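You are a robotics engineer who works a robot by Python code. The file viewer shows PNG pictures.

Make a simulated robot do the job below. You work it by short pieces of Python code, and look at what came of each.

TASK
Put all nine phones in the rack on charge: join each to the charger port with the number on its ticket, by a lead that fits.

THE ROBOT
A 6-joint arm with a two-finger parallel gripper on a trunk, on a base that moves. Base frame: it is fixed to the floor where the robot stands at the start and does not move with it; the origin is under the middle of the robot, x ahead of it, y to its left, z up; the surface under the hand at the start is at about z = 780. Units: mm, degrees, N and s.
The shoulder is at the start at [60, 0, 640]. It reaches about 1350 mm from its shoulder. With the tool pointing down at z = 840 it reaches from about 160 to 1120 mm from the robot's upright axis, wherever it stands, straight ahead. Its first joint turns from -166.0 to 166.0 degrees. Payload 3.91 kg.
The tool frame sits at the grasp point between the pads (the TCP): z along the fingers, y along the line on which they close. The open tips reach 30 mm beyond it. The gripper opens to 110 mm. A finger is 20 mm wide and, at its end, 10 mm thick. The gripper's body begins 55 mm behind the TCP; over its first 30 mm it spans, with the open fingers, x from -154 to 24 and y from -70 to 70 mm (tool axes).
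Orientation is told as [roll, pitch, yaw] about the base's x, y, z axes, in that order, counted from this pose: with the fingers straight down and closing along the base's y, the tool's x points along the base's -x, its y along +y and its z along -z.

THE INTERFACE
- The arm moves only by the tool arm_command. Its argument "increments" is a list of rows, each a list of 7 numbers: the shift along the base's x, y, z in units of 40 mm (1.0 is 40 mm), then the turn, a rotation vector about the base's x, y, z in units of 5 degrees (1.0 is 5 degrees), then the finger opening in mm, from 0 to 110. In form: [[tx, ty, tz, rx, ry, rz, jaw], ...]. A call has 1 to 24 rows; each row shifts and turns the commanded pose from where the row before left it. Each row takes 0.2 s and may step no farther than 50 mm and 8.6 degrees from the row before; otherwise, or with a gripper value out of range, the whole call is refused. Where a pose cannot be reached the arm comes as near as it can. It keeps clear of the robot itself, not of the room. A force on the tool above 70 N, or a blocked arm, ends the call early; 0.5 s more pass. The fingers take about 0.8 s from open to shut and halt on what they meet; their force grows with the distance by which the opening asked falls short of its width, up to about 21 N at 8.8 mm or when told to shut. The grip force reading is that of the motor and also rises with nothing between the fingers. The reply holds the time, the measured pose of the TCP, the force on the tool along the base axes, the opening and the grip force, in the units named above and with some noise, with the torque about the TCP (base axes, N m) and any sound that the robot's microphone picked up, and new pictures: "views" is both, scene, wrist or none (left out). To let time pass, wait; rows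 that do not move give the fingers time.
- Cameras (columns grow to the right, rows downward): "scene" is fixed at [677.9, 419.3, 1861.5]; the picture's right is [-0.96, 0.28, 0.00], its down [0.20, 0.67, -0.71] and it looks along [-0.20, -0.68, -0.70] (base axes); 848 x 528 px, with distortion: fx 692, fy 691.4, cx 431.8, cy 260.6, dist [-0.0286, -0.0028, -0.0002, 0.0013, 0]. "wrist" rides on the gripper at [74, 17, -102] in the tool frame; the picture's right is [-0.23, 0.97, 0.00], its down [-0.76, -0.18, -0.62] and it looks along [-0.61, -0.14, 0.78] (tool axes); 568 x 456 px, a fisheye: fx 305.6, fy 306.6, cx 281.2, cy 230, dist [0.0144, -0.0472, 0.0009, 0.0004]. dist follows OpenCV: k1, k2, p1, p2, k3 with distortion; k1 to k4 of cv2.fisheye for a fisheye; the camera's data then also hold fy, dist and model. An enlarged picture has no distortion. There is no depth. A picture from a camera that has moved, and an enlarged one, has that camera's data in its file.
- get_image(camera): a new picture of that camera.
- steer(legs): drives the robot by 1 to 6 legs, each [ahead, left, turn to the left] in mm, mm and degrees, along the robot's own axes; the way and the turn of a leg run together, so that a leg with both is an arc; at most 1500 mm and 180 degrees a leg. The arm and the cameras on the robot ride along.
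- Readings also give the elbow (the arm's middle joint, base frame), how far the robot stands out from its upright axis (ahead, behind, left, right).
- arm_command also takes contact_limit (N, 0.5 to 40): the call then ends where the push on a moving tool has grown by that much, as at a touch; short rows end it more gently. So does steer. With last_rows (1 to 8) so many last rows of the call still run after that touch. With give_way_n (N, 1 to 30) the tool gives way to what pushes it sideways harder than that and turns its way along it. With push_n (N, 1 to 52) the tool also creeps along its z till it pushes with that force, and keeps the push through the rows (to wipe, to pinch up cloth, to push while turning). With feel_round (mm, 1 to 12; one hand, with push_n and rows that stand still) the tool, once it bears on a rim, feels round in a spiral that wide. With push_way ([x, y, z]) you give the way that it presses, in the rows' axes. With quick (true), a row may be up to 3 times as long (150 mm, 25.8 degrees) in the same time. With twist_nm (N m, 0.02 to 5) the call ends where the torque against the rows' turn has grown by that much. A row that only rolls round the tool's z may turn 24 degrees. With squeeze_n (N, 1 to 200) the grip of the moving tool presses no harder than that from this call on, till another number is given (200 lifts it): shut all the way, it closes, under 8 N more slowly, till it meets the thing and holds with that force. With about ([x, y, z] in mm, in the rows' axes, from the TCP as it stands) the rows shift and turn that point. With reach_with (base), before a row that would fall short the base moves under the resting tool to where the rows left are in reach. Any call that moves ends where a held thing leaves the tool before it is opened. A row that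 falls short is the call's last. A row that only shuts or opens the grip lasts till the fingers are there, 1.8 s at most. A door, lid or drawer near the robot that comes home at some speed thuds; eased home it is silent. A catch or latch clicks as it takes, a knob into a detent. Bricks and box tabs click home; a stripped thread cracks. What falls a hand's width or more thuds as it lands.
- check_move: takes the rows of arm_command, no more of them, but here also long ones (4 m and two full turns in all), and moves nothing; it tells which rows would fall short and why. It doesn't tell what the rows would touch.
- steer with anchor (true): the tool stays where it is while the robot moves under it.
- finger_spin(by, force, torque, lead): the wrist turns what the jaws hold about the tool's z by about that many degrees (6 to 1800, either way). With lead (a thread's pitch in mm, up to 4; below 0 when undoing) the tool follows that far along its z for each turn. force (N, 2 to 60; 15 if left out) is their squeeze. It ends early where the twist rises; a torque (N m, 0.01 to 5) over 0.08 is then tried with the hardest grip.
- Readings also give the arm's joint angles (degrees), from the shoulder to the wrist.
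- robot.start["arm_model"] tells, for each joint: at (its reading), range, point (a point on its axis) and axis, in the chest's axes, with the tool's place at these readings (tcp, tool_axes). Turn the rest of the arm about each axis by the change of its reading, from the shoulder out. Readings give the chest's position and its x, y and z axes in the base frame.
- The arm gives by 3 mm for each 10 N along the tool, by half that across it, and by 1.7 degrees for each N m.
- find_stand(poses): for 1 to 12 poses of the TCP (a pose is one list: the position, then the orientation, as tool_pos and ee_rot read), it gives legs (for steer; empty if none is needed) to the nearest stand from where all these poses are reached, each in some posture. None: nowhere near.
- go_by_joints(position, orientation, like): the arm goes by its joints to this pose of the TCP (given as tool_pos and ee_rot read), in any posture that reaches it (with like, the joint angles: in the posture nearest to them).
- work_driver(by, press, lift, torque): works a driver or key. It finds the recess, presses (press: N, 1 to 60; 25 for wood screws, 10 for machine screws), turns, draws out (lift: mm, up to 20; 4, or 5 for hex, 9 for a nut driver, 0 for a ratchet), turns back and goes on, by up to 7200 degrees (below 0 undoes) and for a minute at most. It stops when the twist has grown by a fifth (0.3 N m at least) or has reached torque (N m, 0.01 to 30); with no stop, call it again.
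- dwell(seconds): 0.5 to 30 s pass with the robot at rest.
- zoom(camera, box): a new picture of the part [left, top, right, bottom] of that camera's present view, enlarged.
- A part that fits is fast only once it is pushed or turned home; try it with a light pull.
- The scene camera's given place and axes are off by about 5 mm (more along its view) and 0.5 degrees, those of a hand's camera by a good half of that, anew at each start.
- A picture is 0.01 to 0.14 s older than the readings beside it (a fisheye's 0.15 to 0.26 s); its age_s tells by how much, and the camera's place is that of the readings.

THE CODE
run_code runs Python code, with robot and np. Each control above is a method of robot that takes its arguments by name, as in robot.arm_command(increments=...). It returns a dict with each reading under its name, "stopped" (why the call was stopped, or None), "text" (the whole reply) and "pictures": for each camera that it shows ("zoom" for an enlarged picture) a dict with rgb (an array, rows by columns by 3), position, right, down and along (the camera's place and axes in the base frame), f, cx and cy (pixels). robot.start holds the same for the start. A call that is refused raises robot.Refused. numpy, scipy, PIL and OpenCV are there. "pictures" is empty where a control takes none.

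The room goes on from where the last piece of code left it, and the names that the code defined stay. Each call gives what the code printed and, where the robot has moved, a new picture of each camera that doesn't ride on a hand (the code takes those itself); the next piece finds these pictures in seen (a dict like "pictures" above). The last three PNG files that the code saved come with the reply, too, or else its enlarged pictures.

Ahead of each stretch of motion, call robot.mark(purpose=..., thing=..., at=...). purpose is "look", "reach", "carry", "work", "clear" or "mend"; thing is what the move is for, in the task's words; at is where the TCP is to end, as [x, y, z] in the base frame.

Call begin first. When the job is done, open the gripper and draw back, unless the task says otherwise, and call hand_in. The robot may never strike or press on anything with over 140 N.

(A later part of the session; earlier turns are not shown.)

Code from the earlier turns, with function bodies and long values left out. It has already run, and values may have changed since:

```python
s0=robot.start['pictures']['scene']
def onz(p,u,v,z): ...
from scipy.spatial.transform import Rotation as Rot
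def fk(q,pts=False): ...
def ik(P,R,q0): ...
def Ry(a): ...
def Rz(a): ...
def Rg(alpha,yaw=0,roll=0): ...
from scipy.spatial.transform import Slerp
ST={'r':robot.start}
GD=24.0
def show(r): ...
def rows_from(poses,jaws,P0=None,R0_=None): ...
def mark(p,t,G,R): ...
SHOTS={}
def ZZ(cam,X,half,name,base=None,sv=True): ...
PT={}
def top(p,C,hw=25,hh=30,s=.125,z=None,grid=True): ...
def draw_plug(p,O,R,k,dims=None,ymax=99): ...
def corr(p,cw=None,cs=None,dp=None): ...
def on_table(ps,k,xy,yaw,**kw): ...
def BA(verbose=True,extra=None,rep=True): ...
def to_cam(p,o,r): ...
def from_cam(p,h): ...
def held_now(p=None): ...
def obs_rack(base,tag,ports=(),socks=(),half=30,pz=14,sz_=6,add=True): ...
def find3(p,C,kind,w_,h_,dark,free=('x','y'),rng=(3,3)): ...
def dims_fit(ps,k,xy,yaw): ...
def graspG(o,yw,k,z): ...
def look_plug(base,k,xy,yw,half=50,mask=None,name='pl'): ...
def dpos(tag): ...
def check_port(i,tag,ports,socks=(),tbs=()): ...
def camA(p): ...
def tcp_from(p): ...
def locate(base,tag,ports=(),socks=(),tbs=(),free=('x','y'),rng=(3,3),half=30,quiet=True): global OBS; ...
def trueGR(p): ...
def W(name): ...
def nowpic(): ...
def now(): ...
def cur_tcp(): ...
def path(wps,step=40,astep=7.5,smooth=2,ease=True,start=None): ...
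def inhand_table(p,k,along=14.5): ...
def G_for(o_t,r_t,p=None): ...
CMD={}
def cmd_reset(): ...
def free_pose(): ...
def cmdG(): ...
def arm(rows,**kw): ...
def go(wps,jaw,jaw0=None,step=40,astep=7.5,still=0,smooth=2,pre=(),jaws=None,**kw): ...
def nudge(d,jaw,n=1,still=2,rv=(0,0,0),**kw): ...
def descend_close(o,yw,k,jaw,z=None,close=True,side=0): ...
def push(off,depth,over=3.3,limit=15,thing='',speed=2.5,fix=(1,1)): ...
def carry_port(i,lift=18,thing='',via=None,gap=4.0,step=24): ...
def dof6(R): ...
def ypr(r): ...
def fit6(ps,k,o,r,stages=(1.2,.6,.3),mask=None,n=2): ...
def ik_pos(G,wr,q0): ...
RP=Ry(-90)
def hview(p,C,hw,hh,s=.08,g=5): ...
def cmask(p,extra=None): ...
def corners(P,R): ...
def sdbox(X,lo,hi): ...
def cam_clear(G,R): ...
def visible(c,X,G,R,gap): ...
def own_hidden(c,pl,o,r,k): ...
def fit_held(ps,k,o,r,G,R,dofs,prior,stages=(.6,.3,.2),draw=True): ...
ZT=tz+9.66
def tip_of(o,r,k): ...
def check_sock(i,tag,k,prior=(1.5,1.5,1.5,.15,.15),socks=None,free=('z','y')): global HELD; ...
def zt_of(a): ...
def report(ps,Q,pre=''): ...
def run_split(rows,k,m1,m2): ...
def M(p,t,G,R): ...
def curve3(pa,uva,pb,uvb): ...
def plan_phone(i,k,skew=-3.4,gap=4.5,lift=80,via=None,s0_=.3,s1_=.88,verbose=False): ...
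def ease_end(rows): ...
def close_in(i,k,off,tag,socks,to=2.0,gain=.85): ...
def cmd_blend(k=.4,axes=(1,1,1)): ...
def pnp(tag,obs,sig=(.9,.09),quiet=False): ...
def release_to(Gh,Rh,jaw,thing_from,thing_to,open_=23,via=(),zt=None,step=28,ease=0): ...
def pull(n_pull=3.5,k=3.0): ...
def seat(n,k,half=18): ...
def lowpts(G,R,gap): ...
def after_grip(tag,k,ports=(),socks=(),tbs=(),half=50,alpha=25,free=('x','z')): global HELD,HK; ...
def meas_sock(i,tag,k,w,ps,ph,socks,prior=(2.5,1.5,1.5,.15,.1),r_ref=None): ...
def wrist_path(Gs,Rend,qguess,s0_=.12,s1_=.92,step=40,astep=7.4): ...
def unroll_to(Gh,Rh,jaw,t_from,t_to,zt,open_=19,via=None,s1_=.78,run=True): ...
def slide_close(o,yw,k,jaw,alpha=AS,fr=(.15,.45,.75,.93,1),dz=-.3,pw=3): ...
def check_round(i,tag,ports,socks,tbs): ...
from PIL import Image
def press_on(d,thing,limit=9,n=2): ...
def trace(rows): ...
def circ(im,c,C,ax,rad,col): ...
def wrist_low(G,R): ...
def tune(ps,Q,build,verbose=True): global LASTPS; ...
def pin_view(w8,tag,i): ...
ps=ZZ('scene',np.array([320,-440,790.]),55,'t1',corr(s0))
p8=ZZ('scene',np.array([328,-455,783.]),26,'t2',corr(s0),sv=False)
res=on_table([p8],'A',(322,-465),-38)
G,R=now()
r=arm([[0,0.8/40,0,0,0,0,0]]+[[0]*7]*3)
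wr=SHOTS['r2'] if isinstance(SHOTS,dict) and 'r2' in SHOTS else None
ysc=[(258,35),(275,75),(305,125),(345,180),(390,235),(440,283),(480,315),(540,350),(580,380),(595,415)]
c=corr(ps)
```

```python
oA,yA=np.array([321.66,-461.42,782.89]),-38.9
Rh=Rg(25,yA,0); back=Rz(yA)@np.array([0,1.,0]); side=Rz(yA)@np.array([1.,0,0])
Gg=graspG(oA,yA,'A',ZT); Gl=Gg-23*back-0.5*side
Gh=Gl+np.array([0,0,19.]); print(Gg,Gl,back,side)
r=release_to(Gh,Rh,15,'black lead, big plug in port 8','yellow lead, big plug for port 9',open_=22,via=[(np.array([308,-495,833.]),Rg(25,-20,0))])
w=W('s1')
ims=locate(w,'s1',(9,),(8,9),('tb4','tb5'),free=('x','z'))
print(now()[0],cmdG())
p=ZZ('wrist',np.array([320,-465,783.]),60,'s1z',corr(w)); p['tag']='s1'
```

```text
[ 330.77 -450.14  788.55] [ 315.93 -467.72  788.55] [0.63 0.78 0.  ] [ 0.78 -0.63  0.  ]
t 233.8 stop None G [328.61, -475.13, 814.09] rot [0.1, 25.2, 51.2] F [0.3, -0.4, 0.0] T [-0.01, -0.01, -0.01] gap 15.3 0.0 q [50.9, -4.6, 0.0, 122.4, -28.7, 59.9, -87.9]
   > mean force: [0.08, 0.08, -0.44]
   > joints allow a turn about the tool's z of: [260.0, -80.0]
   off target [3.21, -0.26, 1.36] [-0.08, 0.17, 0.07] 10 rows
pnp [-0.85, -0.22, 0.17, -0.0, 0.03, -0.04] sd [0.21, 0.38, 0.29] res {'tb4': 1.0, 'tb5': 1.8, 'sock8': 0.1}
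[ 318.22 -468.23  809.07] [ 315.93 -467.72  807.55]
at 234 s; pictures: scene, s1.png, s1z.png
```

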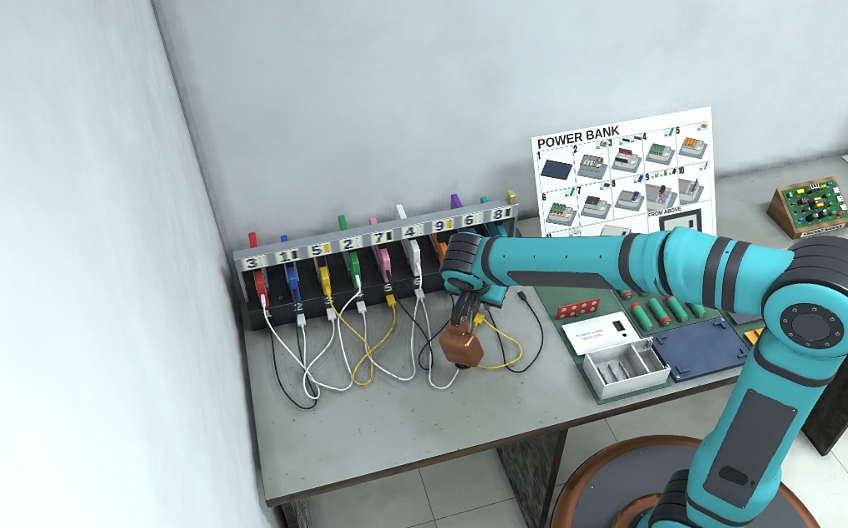

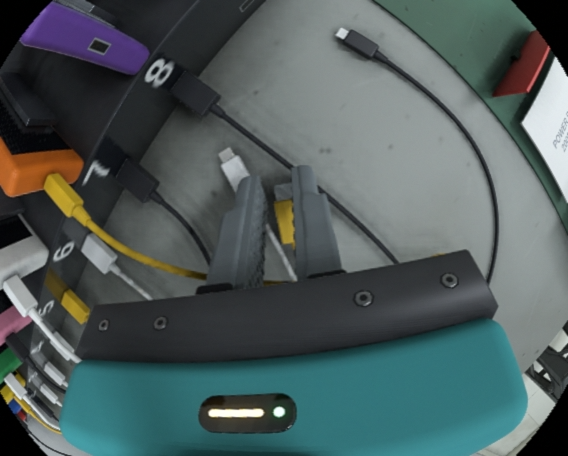

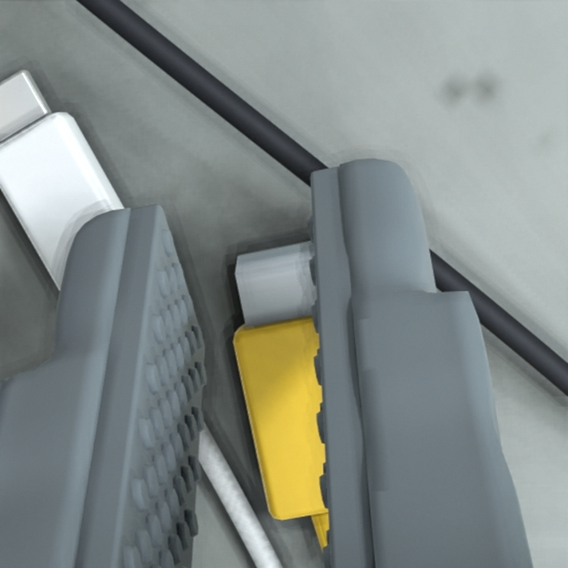

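```python
cmd_blend(0.7)
res=on_table([p,p8],'A',oA[:2],yA); print(res[:3])
oA,yA=res[0].copy(),float(res[1]); back=Rz(yA)@np.array([0,1.,0]); side=Rz(yA)@np.array([1.,0,0])
def pf(X): X=np.array(X)[:3]; return np.round([ (X-oA)@side,(X-oA)@back,X[2]-778.9],1).tolist()
bl=curve3(p,[(100,5),(200,85),(310,172),(440,272),(560,380)],ps,[(395,115),(415,165),(440,220),(460,270),(480,320),(500,385)])
print('black',[pf(x) for x in bl],bl[:,3])
c=corr(p)
print('white',[pf(onz(c,u,v,780.7)) for u,v in [(207,445),(235,505),(265,560)]])
print('s7 edge',[pf(onz(c,u,v,784)) for u,v in [(72,115),(122,205)]])
p7=ZZ('scene',np.array([330,-494,783.]),20,'t3',corr(s0),sv=False)
r7=on_table([p8],'C',(325,-505),-20); print(r7[:3])
R7=Rz(r7[1]); print('s7 corners',[pf(r7[0]+R7@np.array([sx*5.9,sy,0])) for sx,sy in [(-1,0),(-1,21.4),(1,21.4)]])
print('G now',pf(now()[0]))
Image.fromarray(draw_plug(p,oA,Rz(yA),'A')).save('d.png')
```

```text
true-cmd [2.29, -0.51, 1.53] [-0.08, 0.19, 0.03]
(array([ 321.7 , -461.75,  782.89]), np.float64(-38.347270284302866), np.float32(6.1212745))
black [[12.9, -41.6, 17.4], [4.0, -30.6, 14.9], [-6.5, -18.0, 13.4], [-19.4, -2.8, 9.9], [-31.5, 13.7, 8.1]] [0.17 0.05 0.23 0.3  0.32]
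white [[15.3, 14.6, 1.8], [13.4, 23.5, 1.8], [11.1, 31.9, 1.8]]
s7 edge [[22.0, -31.0, 5.1], [18.4, -18.8, 5.1]]
(array([ 325.35, -503.06,  782.14]), np.float64(-21.898456234036413), np.float32(10.093032))
s7 corners [[22.8, -31.8, 3.2], [16.8, -11.3, 3.2], [28.1, -7.9, 3.2]]
G now [1.3, -7.2, 30.2]
at 234 s; pictures: d.png
```

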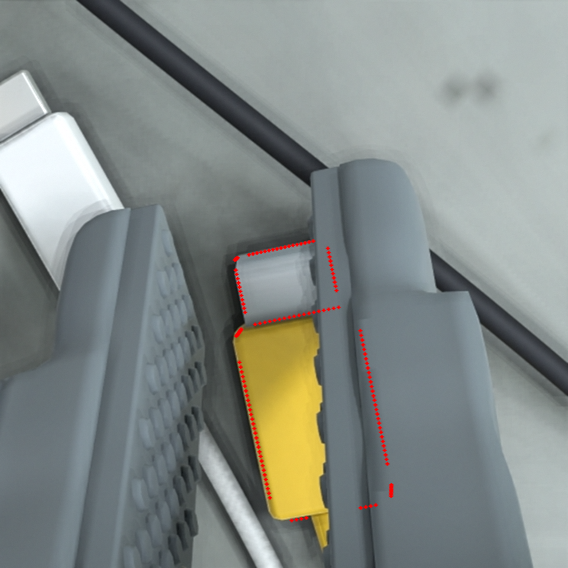

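```python
Rh=Rg(25,yA,0)
def Gp(s,a,h): return np.r_[(oA+s*side+a*back)[:2],ZT+h]
W_=[(0.6,0,17,20),(0.2,8,13.5,20),(0,13.5,10,20),(0,14.7,6.8,20),(-1,14.8,5.0,20),(-4,14.8,4.8,17),(-7,14.8,4.4,17),(-7.5,14.8,1.8,17),(-7.5,14.8,0.1,17)]
rows=rows_from([(Gp(s,a,h)-GD*Rh[:,2],Rh) for s,a,h,j in W_],[j for *_,j in W_],*free_pose())
mark('reach','yellow lead, big plug for port 9',Gp(-7.5,14.8,0),Rh)
r=arm(rows+[[0,0,0,0,0,0,17]]*2); show(r)
w=W('s2')
ims=locate(w,'s2',(9,),(8,),('tb4','tb5'),free=('x','z'))
print(pf(now()[0]),pf(cmdG()))
out=look_plug(w,'A',(oA-6.5*side)[:2],yA,half=55)
print(pf(out[1]))
Image.fromarray(draw_plug(out[0],out[1],Rz(out[2]),'A')).save('d.png')
```

```text
t 236.3 stop None G [334.71, -452.07, 792.6] rot [-0.2, 24.9, 51.7] F [-1.2, 0.4, 0.7] T [-0.01, 0.01, -0.02] gap 17.5 0.1 q [48.8, -5.1, 0.0, 125.3, -29.0, 58.3, -85.2]
   > mean force: [-0.11, -0.09, 1.11]
   > joints allow a turn about the tool's z of: [250.0, -80.0]
pnp [-0.33, -0.07, -0.0, 0.0, -0.0, -0.03] sd [0.21, 0.34, 0.17] res {'tb4': 0.8, 'tb5': 0.8, 'sock8': 0.0}
[-8.1, 14.7, 9.6] [-7.5, 14.8, 9.7]
plug [313.37, -457.34, 782.89] -42.1 8.6
[-9.3, -1.7, 4.0]
at 236 s; pictures: scene, s2.png, d.png
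```

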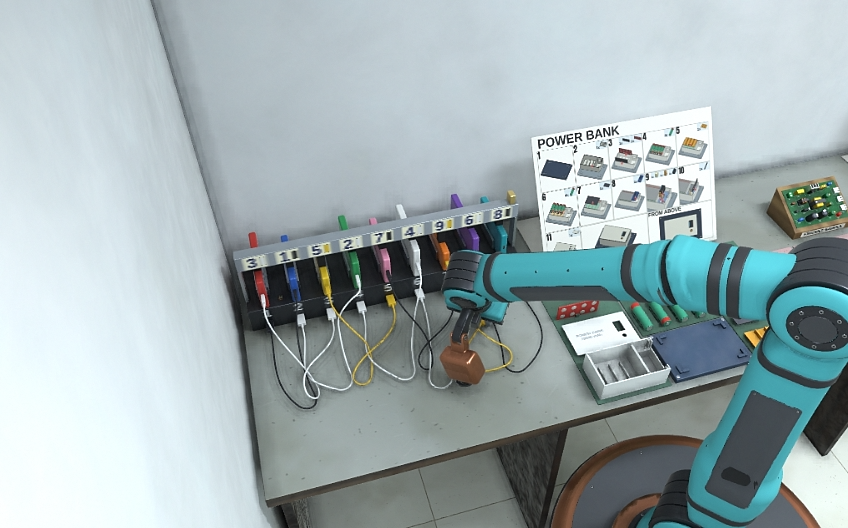

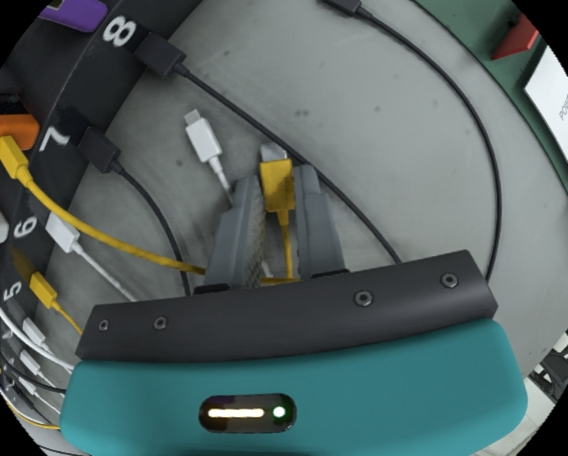

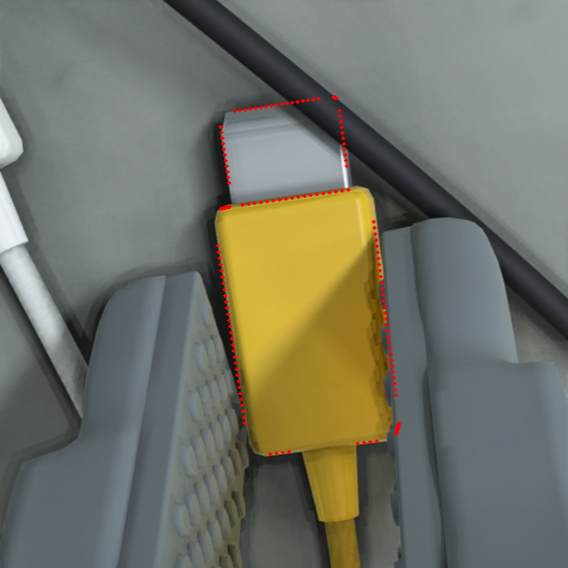

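```python
r=arm([list(-0.6*back/40)[:2]+[0,0,0,0,17],[0,0,0,0,0,0,0]]+[[0]*7]*3); show(r)
x=after_grip('s3','A',(9,),(8,),('tb4','tb5'))
```

```text
t 238.0 stop None G [334.78, -451.91, 792.64] rot [0.0, 24.8, 51.8] F [0.5, 0.8, 3.9] T [0.07, -0.03, -0.01] gap 15.2 21.5 q [48.9, -5.1, 0.0, 125.3, -29.0, 58.4, -85.3]
   > mean force: [0.69, 0.22, 1.18]
   > joints allow a turn about the tool's z of: [250.0, -80.0]
pnp [-1.39, 0.16, -0.83, 0.01, 0.06, -0.02] sd [0.21, 0.34, 0.17] res {'tb4': 0.8, 'tb5': 1.0, 'sock8': 0.1}
above touch -0.02 Fz 1.18
on table [313.25, -458.32, 782.89] yaw -38.0 tool yaw -38.4 sc 8.9 G-o [0.24, 17.11, 5.66]
HELD [-4.34, -35.72, 153.35]
at 238 s; pictures: scene, s3.png, e.png
```

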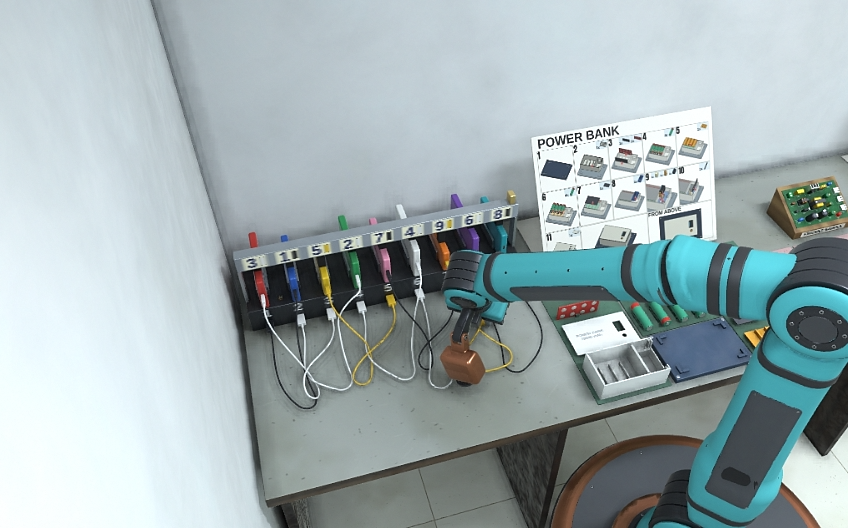

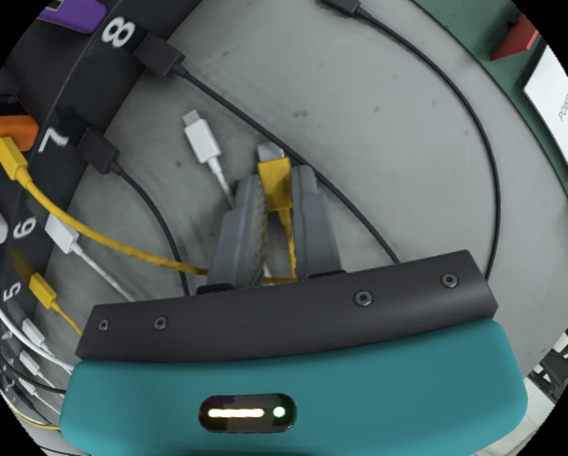

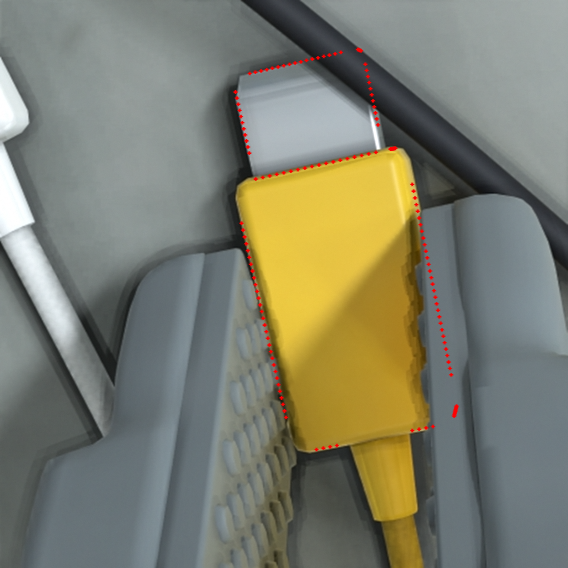

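```python
o_t=PT['port9']+np.array([0,9.2+5,0]); Gt,Rt=G_for(o_t,np.eye(3)); G0=cmdG(); R0=CMD['R']
print(Gt)
sl=Slerp([0,1],Rot.from_matrix([R0,Rt])); Rs=lambda t: sl(t).as_matrix()
mark('carry','yellow lead, big plug to port 9',Gt,Rt)
r=go([(G0+np.array([9,1,2.5]),Rs(0.03)),(G0+np.array([9,-1,16]),Rs(0.12)),(G0+np.array([0,-8,33]),Rs(0.3)),(np.array([275,-480,822.]),Rs(0.8)),(Gt+np.array([1,14,3.]),Rt),(Gt,Rt)],0,step=20,still=4,smooth=1)
off,r_=check_port(9,'s4',(9,),(8,9),('tb4','tb5'))
```

```text
[ 243.76 -520.64  803.51]
t 240.7 stop None G [251.05, -525.82, 808.12] rot [-0.2, 24.8, 89.3] F [-0.9, -0.3, -0.5] T [0.0, -0.01, 0.0] gap 15.1 21.0 q [66.7, -8.4, 0.0, 127.0, -15.3, 39.4, -146.2]
   > mean force: [-0.02, 0.15, -0.25]
   > joints allow a turn about the tool's z of: [320.0, -20.0]
   off target [-1.06, -0.72, -2.58] [0.11, -0.09, -0.13] 13 rows
pnp [-0.55, 1.04, 0.8, 0.04, -0.07, 0.06] sd [0.17, 0.16, 0.13] res {'tb4': 1.9, 'tb5': 1.0, 'port9': 1.0, 'sock8': 0.8, 'sock9': 1.7}
tip off [-1.52, 5.57, -1.81] rot [ 0.14 -0.16  0.05] slip [-0.08, 0.12, 0.05]
at 241 s; pictures: scene, s4.png, d.png
```

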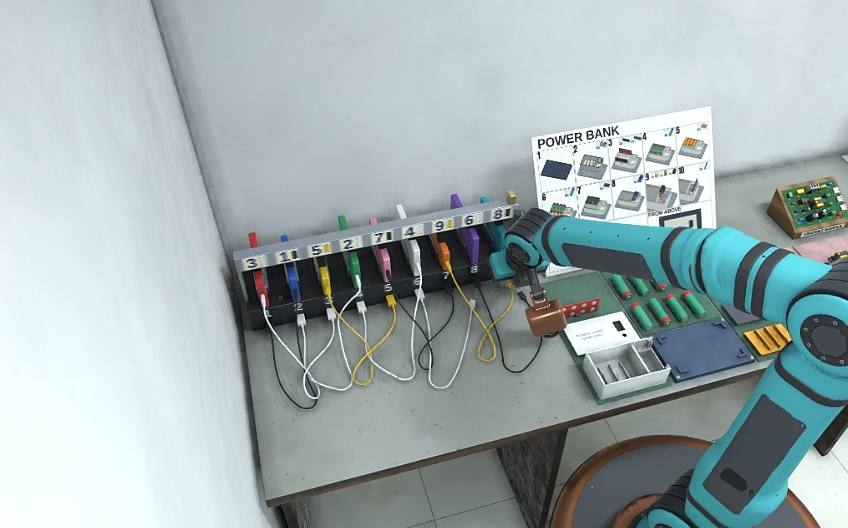

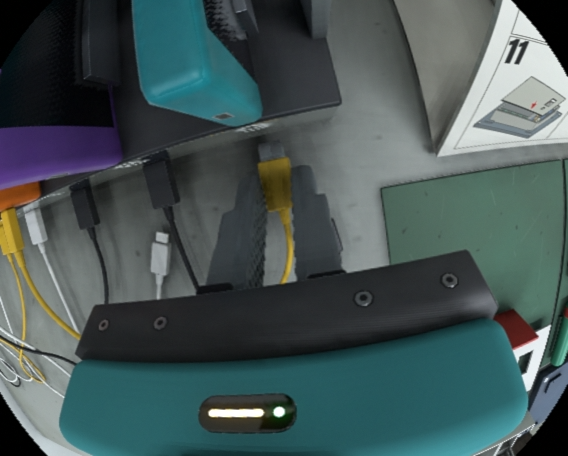

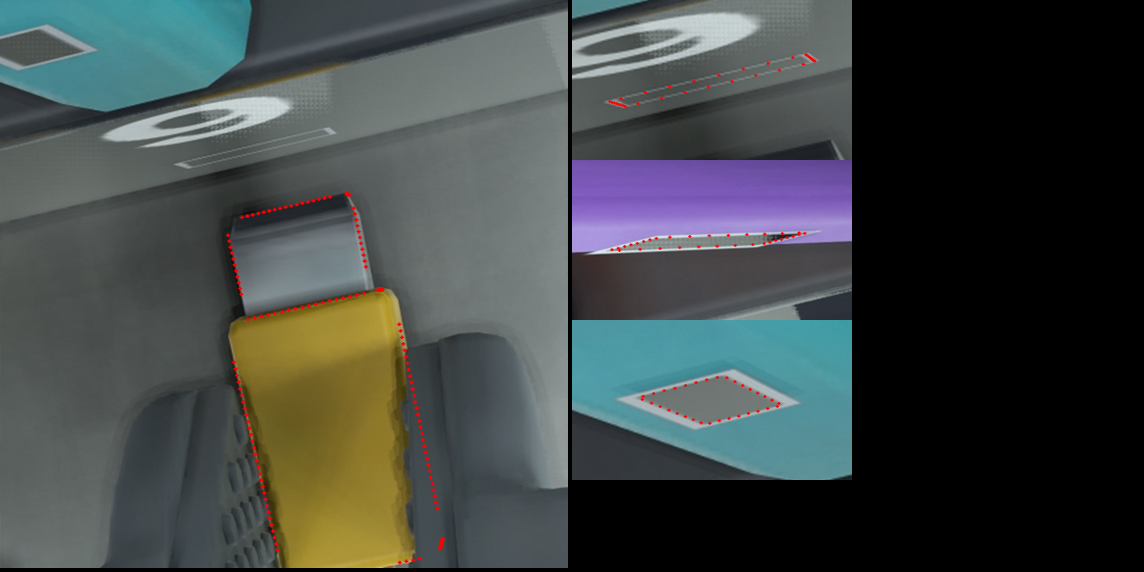

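```python
push(np.array([-1.4,5.57,-1.7]),9.2,over=3.5,limit=17,thing='yellow lead, big plug into port 9')
```

```text
t 243.1 stop None G [252.36, -541.01, 808.7] rot [0.1, 24.1, 89.4] F [0.7, 9.7, -0.6] T [0.29, 0.01, 0.03] gap 15.1 20.5 q [67.4, -6.9, 0.0, 125.2, -14.3, 40.1, -147.7]
   > mean force: [0.2, 10.14, -1.07]
   > joints allow a turn about the tool's z of: [320.0, -20.0]
   > heard: snap
   went [1.46, -15.08, 2.0] needed 14.77
at 243 s; pictures: scene
```

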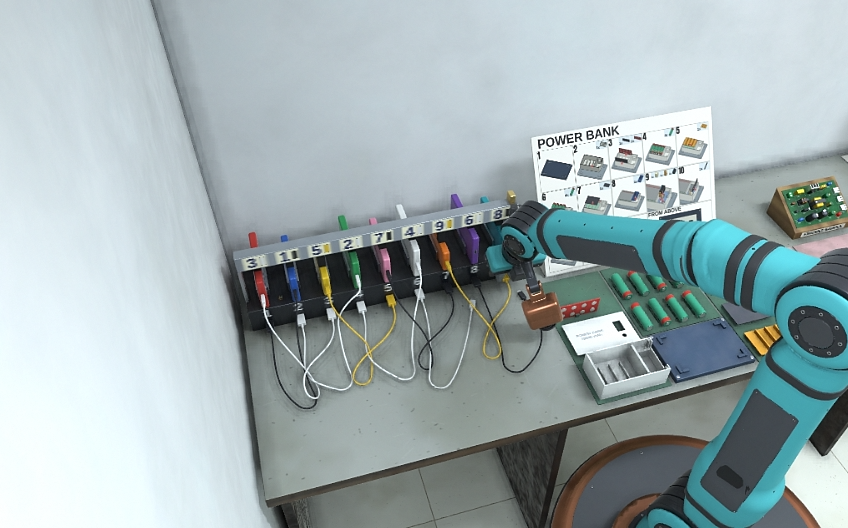

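```python
pull()
w=W('s5')
p=ZZ('wrist',PT['port9']+np.array([0,8,0.]),30,'s5z',corr(w))
ps=ZZ('scene',np.array([300,-450,790.]),55,'t1',corr(s0)); ps['tag']='t1'
p7=ZZ('scene',np.array([330,-494,783.]),20,'t3',corr(s0),sv=False); p7['tag']='t3'
r7=on_table([p7],'C',(325,-503),-22); print(r7[:3])
Image.fromarray(draw_plug(p7,r7[0],Rz(r7[1]),'C')).save('d.png')
```

```text
t 244.2 stop None G [252.44, -540.85, 808.48] rot [-0.3, 25.0, 89.5] F [1.2, -5.9, -1.8] T [-0.14, -0.01, 0.0] gap 15.1 20.9 q [67.3, -7.3, 0.0, 125.7, -15.0, 39.1, -147.0]
   > mean force: [1.75, -4.12, -0.88]
   > joints allow a turn about the tool's z of: [320.0, -20.0]
   moved [0.9, 0.24, -0.61]
(array([ 324.52, -504.06,  782.14]), np.float64(-24.50324648925716), np.float32(9.172016))
at 244 s; pictures: scene, s5z.png, t1.png, d.png
```

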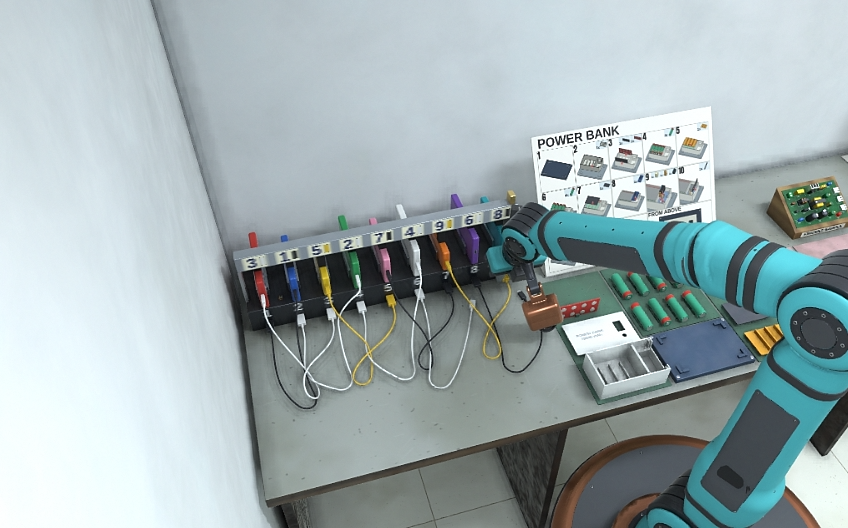

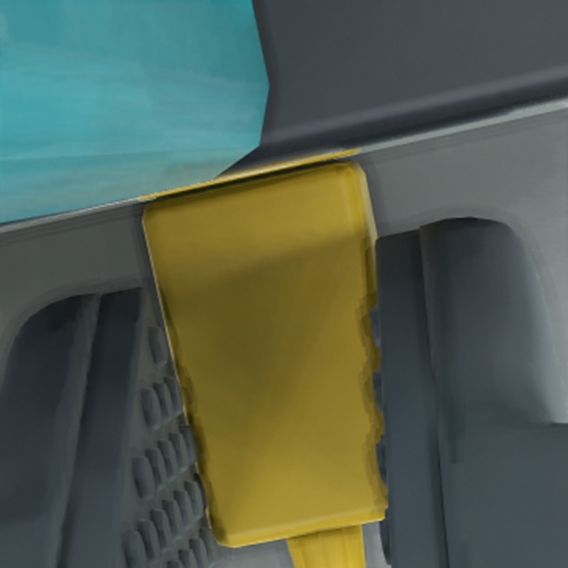

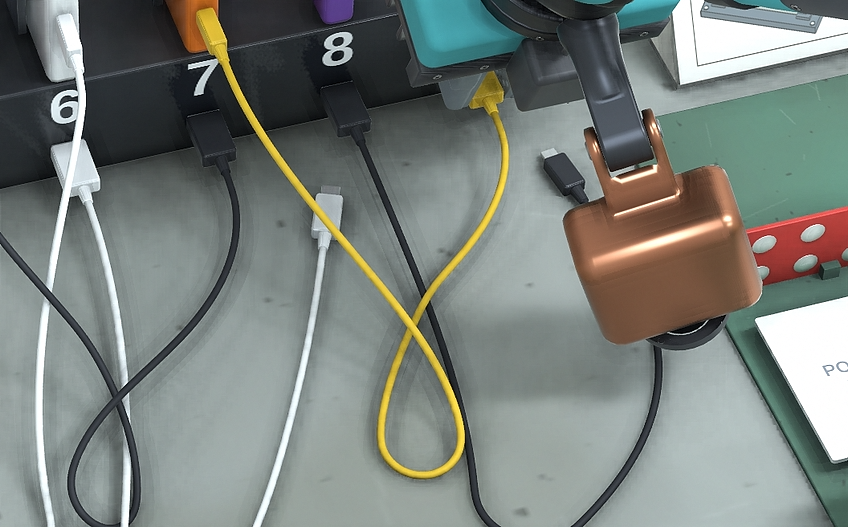

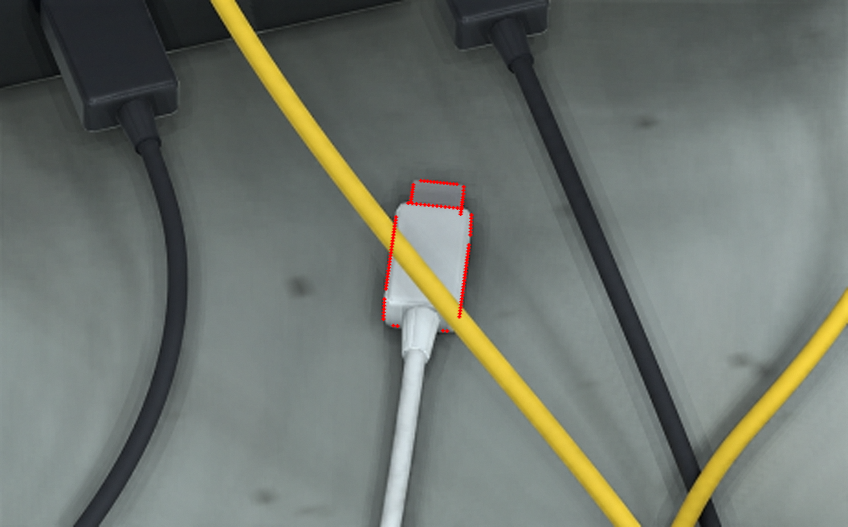

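```python
o7,y7=r7[0].copy(),float(r7[1])
Rh=Rg(29,y7,0); Gh=graspG(o7,y7,'C',803)
r=release_to(Gh,Rh,17,'yellow lead, big plug in port 9','white lead, small plug for phone 8',open_=22,via=[(np.array([295,-500,832.]),Rg(27,-14,0))],zt=zt_of(29))
w=W('u1')
ims=locate(w,'u1',(),(8,9),('tb4','tb5'),free=('x','z'))
print(now()[0],cmdG())
out=look_plug(w,'C',o7[:2],y7,half=50)
Image.fromarray(draw_plug(out[0],out[1],Rz(out[2]),'C')).save('d.png')
```

```text
t 248.1 stop None G [335.37, -498.02, 809.34] rot [-0.2, 28.6, 65.4] F [0.5, -0.2, 0.0] T [-0.02, 0.01, 0.0] gap 17.2 0.0 q [51.2, -4.5, 0.0, 123.8, -33.1, 51.6, -97.7]
   > mean force: [0.44, -0.3, -0.19]
   > joints allow a turn about the tool's z of: [270.0, -70.0]
   off target [-0.02, -0.57, 0.74] [0.2, -0.36, -0.08] 8 rows
pnp [-1.63, 0.47, -0.33, 0.01, 0.01, -0.01] sd [0.18, 0.61, 0.75] res {'sock8': 0.1}
[ 329.17 -490.22  803.4 ] [ 330.87 -490.14  803.  ]
plug [324.84, -503.93, 782.14] -24.2 12.3
at 248 s; pictures: scene, u1.png, d.png
```

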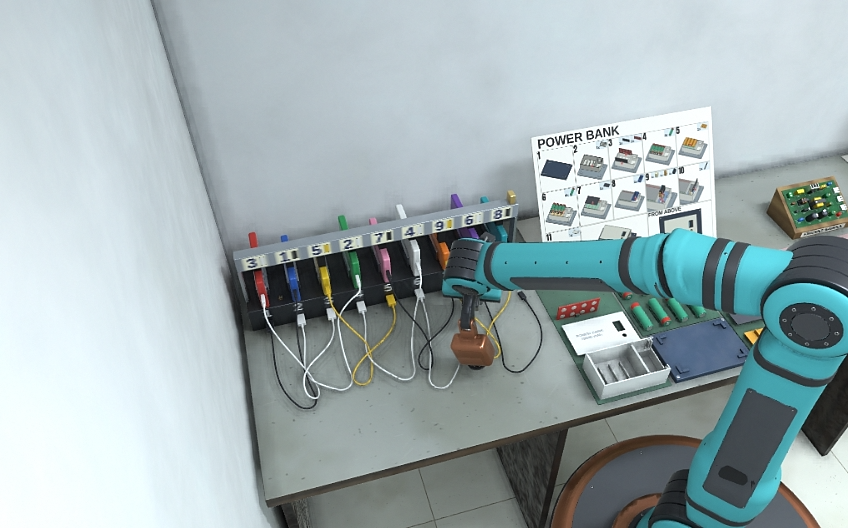

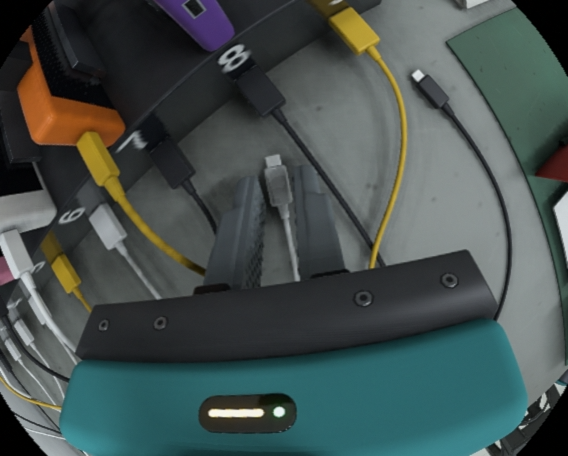

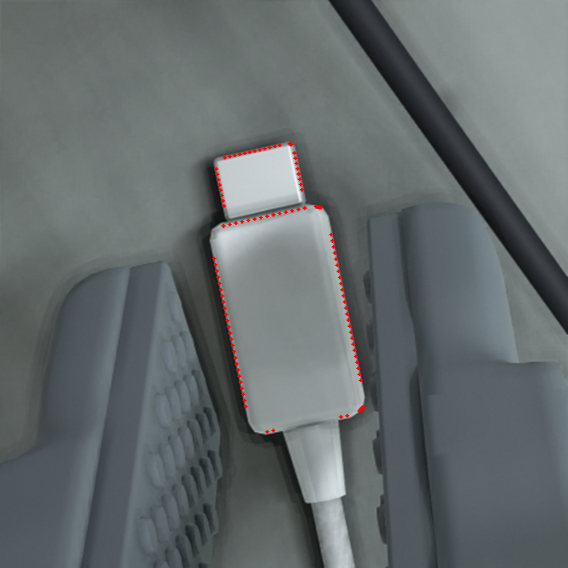

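```python
cmd_blend(0.6)
o7,y7=out[1],float(out[2])
mark('reach','white lead, small plug for phone 8',graspG(o7,y7,'C',zt_of(29)),Rg(29,y7,0))
slide_close(o7+np.array([0.3,0.3,0]),y7,'C',17,alpha=29.0,fr=(0.3,0.65,0.92,1),dz=-0.7,pw=1)
x=after_grip('u2','C',(),(8,),('tb4','tb5'),half=40,alpha=29)
```

```text
true-cmd [-1.69, -0.08, 0.4] [0.21, -0.34, -0.09]
t 250.0 stop None G [335.01, -497.26, 795.59] rot [0.1, 28.9, 66.0] F [-0.8, 1.6, 7.5] T [0.02, 0.04, -0.01] gap 11.2 20.8 q [50.9, -3.8, 0.0, 124.9, -34.2, 50.2, -96.6]
   > mean force: [-0.72, -0.3, 6.47]
   > joints allow a turn about the tool's z of: [260.0, -70.0]
   off target [-0.34, -0.07, 1.46]
pnp [-0.4, 0.65, -0.05, 0.02, 0.01, -0.0] sd [0.36, 0.37, 0.88] res {'tb5': 0.2}
above touch 0.71 Fz 6.47
on table [323.93, -503.51, 782.14] yaw -23.9 tool yaw -24.0 sc 11.1 G-o [0.33, 15.93, 6.99]
HELD [-3.66, -34.69, 156.05]
at 250 s; pictures: scene, u2.png, e.png
```

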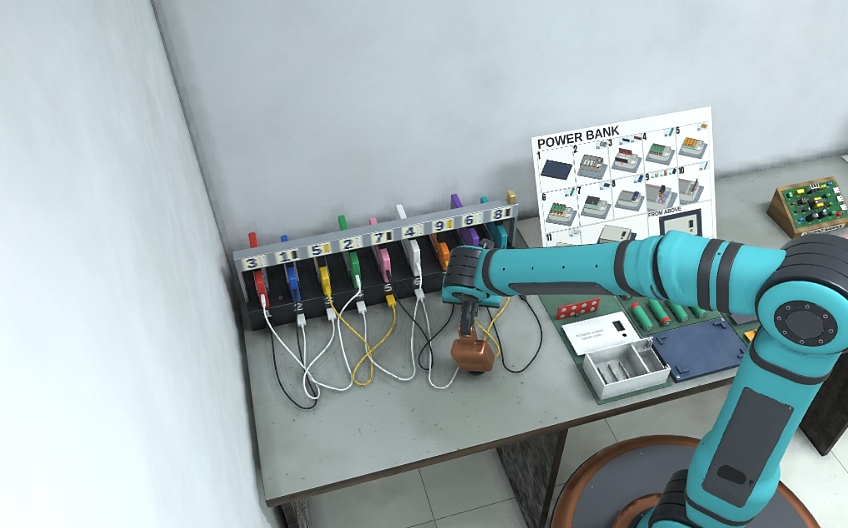

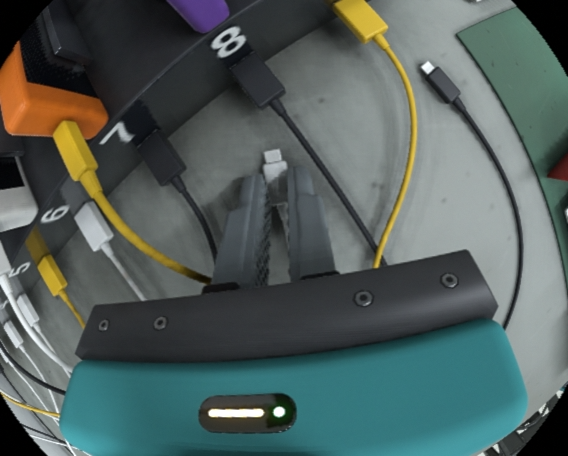

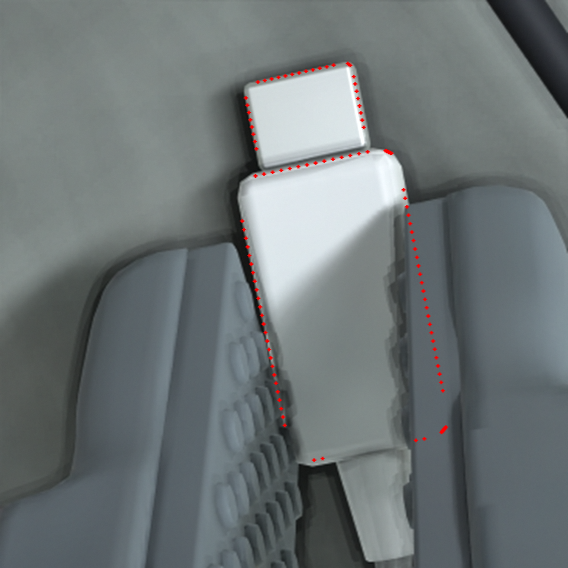

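```python
pc=ZZ('scene',np.array([110,-330,800.]),70,'pc',corr(s0)); pc['tag']='pc'
def surf(Wc,ax,tz):
    pts=[]
    u=np.cross(ax,[0.3,0.2,1.]); u/=np.linalg.norm(u); v=np.cross(ax,u)
    T=np.linspace(0,2*np.pi,48,endpoint=False); cs,sn=np.cos(T)[:,None],np.sin(T)[:,None]
    for d,rad in ((0,45),(14,45),(27,45),(33,41),(38,36),(44,24),(45,10)):
        for s in (1,-1): pts.append(Wc+s*d*ax+rad*(cs*u+sn*v))
    u=np.cross(tz,[0.3,0.2,1.]); u/=np.linalg.norm(u); v=np.cross(tz,u)
    for d,rad in ((30,42),(45,42),(60,40),(75,36),(90,36),(105,36)): pts.append(Wc+d*tz+rad*(cs*u+sn*v))
    return np.vstack(pts)
def boxd(X,lo,hi):
    d=np.maximum(np.maximum(np.array(lo)-X,X-np.array(hi)),0); out=np.linalg.norm(d,axis=1)
    ins=np.min(np.minimum(X-np.array(lo),np.array(hi)-X),axis=1)
    return np.where(out>0,out,-np.abs(X[:,2]-hi[2])).min()
def wrist_clear(G,R,qg=(75,-8,0,142,-55,-58,-50)):
    q=ik(G-GD*R[:,2],R,np.array(qg,float)); q=q[0] if isinstance(q,tuple) else q
    J=fk(q,pts=True)[2]; Wc=G-229*R[:,2]; X=surf(Wc,J[5][1],R[:,2])
    return round(float(boxd(X,(86,-406,770),(181,-398,823))),1), round(float(X[:,2].min()),1), np.round(q,0).tolist(), np.round(Wc).tolist()
print(RP)
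for i,k in ((8,'C'),(9,'L')):
  for sk in (-3.2,-1.5,0):
    for tl in (0,2,3,4):
        r_t=Rz(sk)@Ry(tl)@RP
        G,R=G_for(PT['sock%d'%i],r_t)
        print(i,sk,tl,np.round(R[:,2],3),cam_clear(G,R),wrist_clear(G,R))
```

```text
[[ 0. -0. -1.]
 [ 0.  1. -0.]
 [ 1.  0.  0.]]
8 -3.2 0 [ 0.85 -0.53 -0.  ] {'phones': 86.1, 'base': 58.5, 'stand': 13.8} (0.3, 822.0, [84.0, -4.0, 0.0, 140.0, -60.0, -64.0, -53.0], [106.0, -414.0, 875.0])
8 -3.2 2 [ 0.85 -0.53 -0.03] {'phones': 87.2, 'base': 60.2, 'stand': 16.7} (7.2, 829.2, [84.0, -5.0, 0.0, 140.0, -62.0, -62.0, -52.0], [106.0, -414.0, 882.0])
8 -3.2 3 [ 0.85 -0.53 -0.05] {'phones': 87.6, 'base': 61.2, 'stand': 18.1} (10.7, 832.9, [84.0, -5.0, 0.0, 139.0, -63.0, -61.0, -52.0], [106.0, -414.0, 885.0])
8 -3.2 4 [ 0.84 -0.53 -0.06] {'phones': 88.0, 'base': 62.2, 'stand': 19.5} (14.3, 836.5, [84.0, -5.0, 0.0, 139.0, -64.0, -61.0, -51.0], [106.0, -414.0, 889.0])
8 -1.5 0 [ 0.86 -0.51 -0.  ] {'phones': 85.9, 'base': 58.1, 'stand': 9.2} (1.9, 822.0, [84.0, -4.0, 0.0, 139.0, -63.0, -66.0, -52.0], [102.0, -420.0, 875.0])
8 -1.5 2 [ 0.86 -0.51 -0.03] {'phones': 87.0, 'base': 59.8, 'stand': 12.0} (8.5, 829.3, [84.0, -4.0, 0.0, 139.0, -64.0, -64.0, -51.0], [102.0, -420.0, 882.0])
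8 -1.5 3 [ 0.86 -0.51 -0.05] {'phones': 87.4, 'base': 60.8, 'stand': 13.4} (12.1, 832.9, [84.0, -5.0, 0.0, 139.0, -65.0, -63.0, -51.0], [102.0, -420.0, 885.0])
8 -1.5 4 [ 0.86 -0.51 -0.06] {'phones': 87.8, 'base': 61.8, 'stand': 14.8} (15.7, 836.5, [84.0, -5.0, 0.0, 139.0, -66.0, -62.0, -51.0], [102.0, -420.0, 889.0])
8 0 0 [ 0.88 -0.48 -0.  ] {'phones': 85.9, 'base': 57.9, 'stand': 5.0} (4.2, 822.0, [85.0, -3.0, 0.0, 139.0, -64.0, -67.0, -51.0], [98.0, -425.0, 875.0])
8 0 2 [ 0.88 -0.48 -0.03] {'phones': 86.9, 'base': 59.6, 'stand': 7.8} (10.9, 829.3, [85.0, -4.0, 0.0, 139.0, -66.0, -65.0, -50.0], [98.0, -425.0, 882.0])
8 0 3 [ 0.87 -0.48 -0.05] {'phones': 87.3, 'base': 60.6, 'stand': 9.2} (14.3, 832.9, [85.0, -4.0, 0.0, 138.0, -67.0, -64.0, -50.0], [99.0, -425.0, 885.0])
8 0 4 [ 0.87 -0.48 -0.06] {'phones': 87.7, 'base': 61.6, 'stand': 10.6} (17.9, 836.6, [85.0, -4.0, 0.0, 138.0, -67.0, -63.0, -50.0], [99.0, -425.0, 889.0])
9 -3.2 0 [ 0.85 -0.53 -0.  ] {'phones': 148.1, 'base': 120.0, 'stand': 11.9} (14.1, 817.8, [92.0, -4.0, 0.0, 140.0, -68.0, -70.0, -50.0], [43.0, -414.0, 870.0])
9 -3.2 2 [ 0.85 -0.53 -0.03] {'phones': 149.1, 'base': 121.2, 'stand': 14.7} (19.6, 825.1, [92.0, -5.0, 0.0, 140.0, -69.0, -68.0, -50.0], [44.0, -414.0, 878.0])
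9 -3.2 3 [ 0.85 -0.53 -0.05] {'phones': 149.5, 'base': 121.8, 'stand': 16.2} (22.3, 828.7, [92.0, -5.0, 0.0, 140.0, -70.0, -67.0, -50.0], [44.0, -414.0, 881.0])
9 -3.2 4 [ 0.84 -0.53 -0.06] {'phones': 149.9, 'base': 122.4, 'stand': 17.6} (24.9, 832.4, [92.0, -5.0, 0.0, 140.0, -71.0, -66.0, -49.0], [44.0, -414.0, 885.0])
9 -1.5 0 [ 0.86 -0.51 -0.  ] {'phones': 148.1, 'base': 119.9, 'stand': 7.2} (17.8, 817.8, [93.0, -3.0, 0.0, 140.0, -69.0, -71.0, -50.0], [39.0, -420.0, 870.0])
9 -1.5 2 [ 0.86 -0.51 -0.03] {'phones': 149.1, 'base': 121.1, 'stand': 10.0} (22.9, 825.1, [93.0, -4.0, 0.0, 139.0, -71.0, -70.0, -49.0], [40.0, -420.0, 878.0])
9 -1.5 3 [ 0.86 -0.51 -0.05] {'phones': 149.5, 'base': 121.7, 'stand': 11.4} (25.6, 828.8, [93.0, -4.0, 0.0, 139.0, -72.0, -69.0, -49.0], [40.0, -420.0, 881.0])
9 -1.5 4 [ 0.86 -0.51 -0.06] {'phones': 149.9, 'base': 122.3, 'stand': 12.8} (28.4, 832.4, [93.0, -5.0, 0.0, 139.0, -72.0, -68.0, -49.0], [40.0, -420.0, 885.0])
9 0 0 [ 0.88 -0.48 -0.  ] {'phones': 148.1, 'base': 119.9, 'stand': 3.1} (21.3, 817.8, [93.0, -3.0, 0.0, 139.0, -71.0, -72.0, -49.0], [36.0, -426.0, 870.0])
9 0 2 [ 0.88 -0.48 -0.03] {'phones': 149.1, 'base': 121.0, 'stand': 5.9} (26.3, 825.2, [93.0, -4.0, 0.0, 139.0, -72.0, -71.0, -49.0], [36.0, -426.0, 878.0])
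9 0 3 [ 0.87 -0.48 -0.05] {'phones': 149.5, 'base': 121.6, 'stand': 7.3} (28.8, 828.8, [93.0, -4.0, 0.0, 139.0, -73.0, -70.0, -49.0], [36.0, -426.0, 881.0])
9 0 4 [ 0.87 -0.48 -0.06] {'phones': 149.9, 'base': 122.3, 'stand': 8.7} (31.3, 832.5, [93.0, -4.0, 0.0, 138.0, -74.0, -69.0, -48.0], [37.0, -426.0, 885.0])
at 250 s; pictures: pc.png
```

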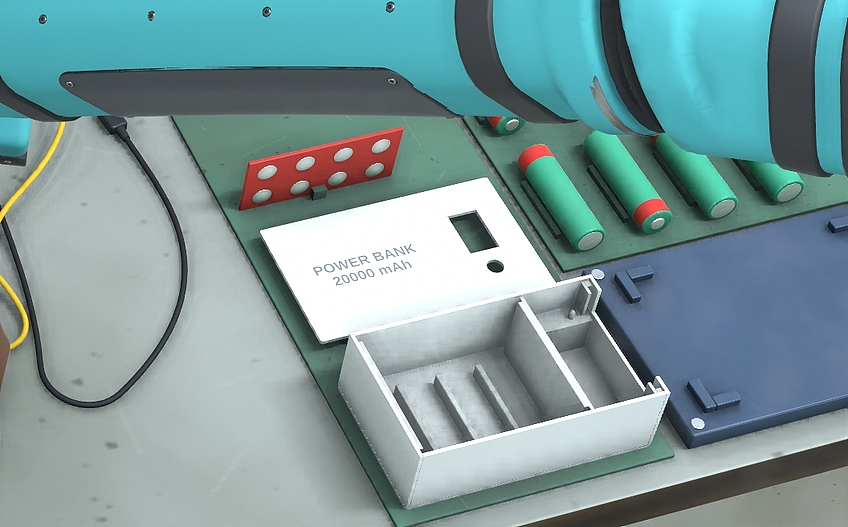

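```python
RP0=RP.copy()
RP=Ry(2.6)@RP0
rows,Gt,Rt,ok=plan_phone(8,'C',skew=-2.2,gap=4.5,lift=82)
print(ok,Gt,len(rows))
qg=np.array(ST['r']['joint angles'])
for G,R in trace(rows):
    wc=wrist_clear(G,R,qg); qg=wc[2]
    print(np.round(G), np.round(R[:,2],2), cam_clear(G,R), wc, np.round(corners(G-GD*R[:,2],R)[:,2].min()))
```

```text
rows 17 low [803, 825, 826, 826, 823, 819, 815, 812, 810, 809, 810, 811, 814, 817, 820, 822, 822] cam [68, 90, 102, 111, 119, 120, 119, 118, 115, 112, 110, 109, 95, 78, 58, 34, 25] seated {'phones': 87.0, 'base': 60.3, 'stand': 14.7} q [ 84.11  -6.08   0.   140.18 -64.1  -62.68 -50.88]
every row is in reach
True [ 299.52 -524.73  874.56] 17
[ 331. -490.  804.] [-0.18 -0.46 -0.87] {'phones': 68.5, 'base': 129.0, 'stand': 137.3} (165.4, 893.8, [51.0, -5.0, 0.0, 124.0, -34.0, 50.0, -96.0], [373.0, -385.0, 1003.0]) 803.0
[ 329. -492.  830.] [-0.16 -0.49 -0.86] {'phones': 89.9, 'base': 154.4, 'stand': 134.3} (175.4, 917.8, [51.0, -6.0, 0.0, 123.0, -34.0, 50.0, -96.0], [366.0, -379.0, 1026.0]) 825.0
[ 329. -492.  839.] [-0.08 -0.56 -0.82] {'phones': 101.5, 'base': 163.6, 'stand': 136.1} (167.8, 920.8, [52.0, -9.0, 0.0, 126.0, -36.0, 44.0, -94.0], [347.0, -364.0, 1028.0]) 826.0
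[ 329. -493.  845.] [ 0.01 -0.62 -0.78] {'phones': 110.8, 'base': 167.0, 'stand': 142.4} (158.1, 919.9, [53.0, -11.0, 0.0, 128.0, -38.0, 37.0, -91.0], [327.0, -350.0, 1024.0]) 826.0
[ 328. -493.  851.] [ 0.1  -0.67 -0.73] {'phones': 118.8, 'base': 167.8, 'stand': 148.9} (147.6, 917.1, [54.0, -13.0, 0.0, 130.0, -40.0, 29.0, -87.0], [306.0, -338.0, 1019.0]) 823.0
[ 328. -493.  856.] [ 0.18 -0.72 -0.67] {'phones': 120.2, 'base': 166.0, 'stand': 152.7} (136.8, 913.2, [56.0, -15.0, 0.0, 132.0, -43.0, 22.0, -84.0], [286.0, -329.0, 1011.0]) 819.0
[ 328. -493.  861.] [ 0.27 -0.74 -0.61] {'phones': 119.4, 'base': 161.8, 'stand': 153.5} (125.6, 908.3, [58.0, -16.0, 0.0, 135.0, -46.0, 14.0, -80.0], [265.0, -323.0, 1001.0]) 815.0
[ 326. -494.  865.] [ 0.36 -0.76 -0.54] {'phones': 117.5, 'base': 154.8, 'stand': 149.6} (113.3, 902.2, [60.0, -17.0, 0.0, 137.0, -52.0, 5.0, -73.0], [244.0, -319.0, 989.0]) 812.0
[ 323. -494.  869.] [ 0.45 -0.76 -0.46] {'phones': 114.6, 'base': 144.6, 'stand': 141.9} (98.8, 894.4, [63.0, -17.0, 0.0, 139.0, -43.0, -5.0, -80.0], [220.0, -319.0, 975.0]) 810.0
[ 320. -494.  872.] [ 0.53 -0.75 -0.39] {'phones': 112.0, 'base': 134.9, 'stand': 132.8} (85.8, 887.1, [67.0, -17.0, 0.0, 140.0, -49.0, -14.0, -73.0], [199.0, -321.0, 961.0]) 809.0
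[ 315. -494.  873.] [ 0.6  -0.73 -0.32] {'phones': 109.8, 'base': 124.9, 'stand': 121.7} (72.3, 879.4, [70.0, -17.0, 0.0, 142.0, -52.0, -23.0, -68.0], [178.0, -326.0, 947.0]) 810.0
[ 309. -494.  875.] [ 0.66 -0.7  -0.26] {'phones': 108.7, 'base': 115.3, 'stand': 109.1} (58.7, 871.8, [74.0, -16.0, 0.0, 143.0, -55.0, -32.0, -64.0], [158.0, -333.0, 934.0]) 811.0
[ 304. -495.  876.] [ 0.72 -0.66 -0.19] {'phones': 107.8, 'base': 105.5, 'stand': 94.9} (46.9, 864.6, [77.0, -15.0, 0.0, 143.0, -58.0, -41.0, -60.0], [139.0, -343.0, 920.0]) 814.0
[ 300. -498.  876.] [ 0.78 -0.62 -0.13] {'phones': 105.5, 'base': 94.4, 'stand': 78.4} (37.0, 854.6, [80.0, -12.0, 0.0, 143.0, -60.0, -49.0, -57.0], [123.0, -356.0, 907.0]) 817.0
[ 298. -502.  876.] [ 0.82 -0.56 -0.08] {'phones': 100.5, 'base': 81.6, 'stand': 57.8} (23.7, 841.5, [82.0, -10.0, 0.0, 143.0, -62.0, -57.0, -54.0], [110.0, -374.0, 894.0]) 820.0
[ 299. -515.  875.] [ 0.86 -0.52 -0.04] {'phones': 91.6, 'base': 66.7, 'stand': 33.5} (8.7, 831.6, [84.0, -7.0, 0.0, 141.0, -64.0, -63.0, -51.0], [103.0, -397.0, 884.0]) 822.0
[ 300. -525.  875.] [ 0.86 -0.52 -0.04] {'phones': 88.8, 'base': 62.7, 'stand': 24.8} (8.4, 831.4, [84.0, -6.0, 0.0, 140.0, -64.0, -63.0, -51.0], [104.0, -406.0, 884.0]) 822.0
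at 250 s; pictures: scene
```

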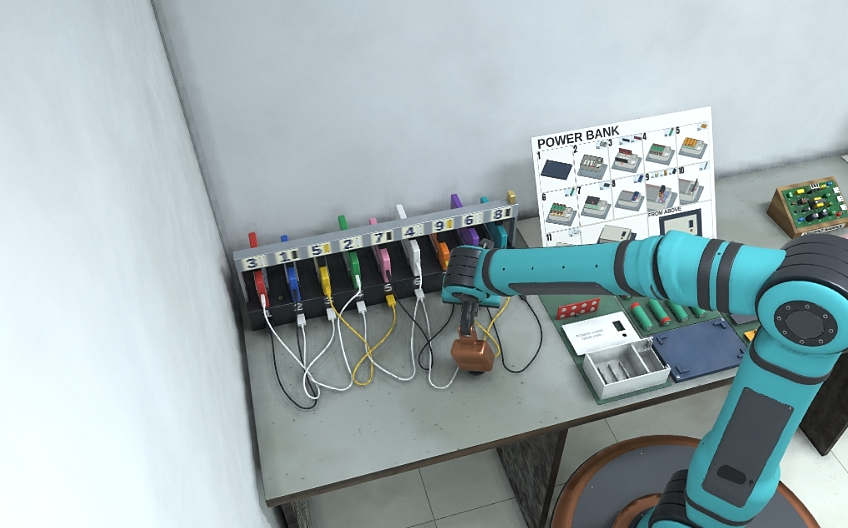

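```python
mark('carry','white lead, small plug to phone 8',Gt,Rt)
r=arm(ease_end(rows)+[[0]*7]*4); show(r)
w,ps,ph=check_sock(8,'u3','C')
off,o,r_=meas_sock(8,'u3','C',w,ps,ph,(8,9))
```

```text
t 254.5 stop None G [296.54, -529.98, 884.48] rot [-87.4, 1.1, 58.9] F [-0.3, -0.8, -0.7] T [0.0, 0.01, -0.01] gap 11.2 20.4 q [83.8, -6.0, 0.0, 140.1, -63.9, -62.3, -50.8]
   > mean force: [0.14, 0.02, 0.13]
   > joints allow a turn about the tool's z of: [220.0, -120.0]
pnp [-0.47, -0.98, -1.26, 0.0, -0.06, 0.02] sd [0.76, 0.3, 0.18] res {'sock8': 0.5, 'sock9': 0.6}
pred tip [0.15, 4.03, 0.31]
cands [(19.3, -0.55), (19.3, -0.54), (18.6, -0.5), (13.6, 1.91)]
tip off [-0.39, 3.9, 0.47] skew z,x,roll [-2.41  0.28  0.09] [0.05, -0.23, 0.21, -0.09, 0.06] 18.6
at 255 s; pictures: scene, u3.png, d.png
```

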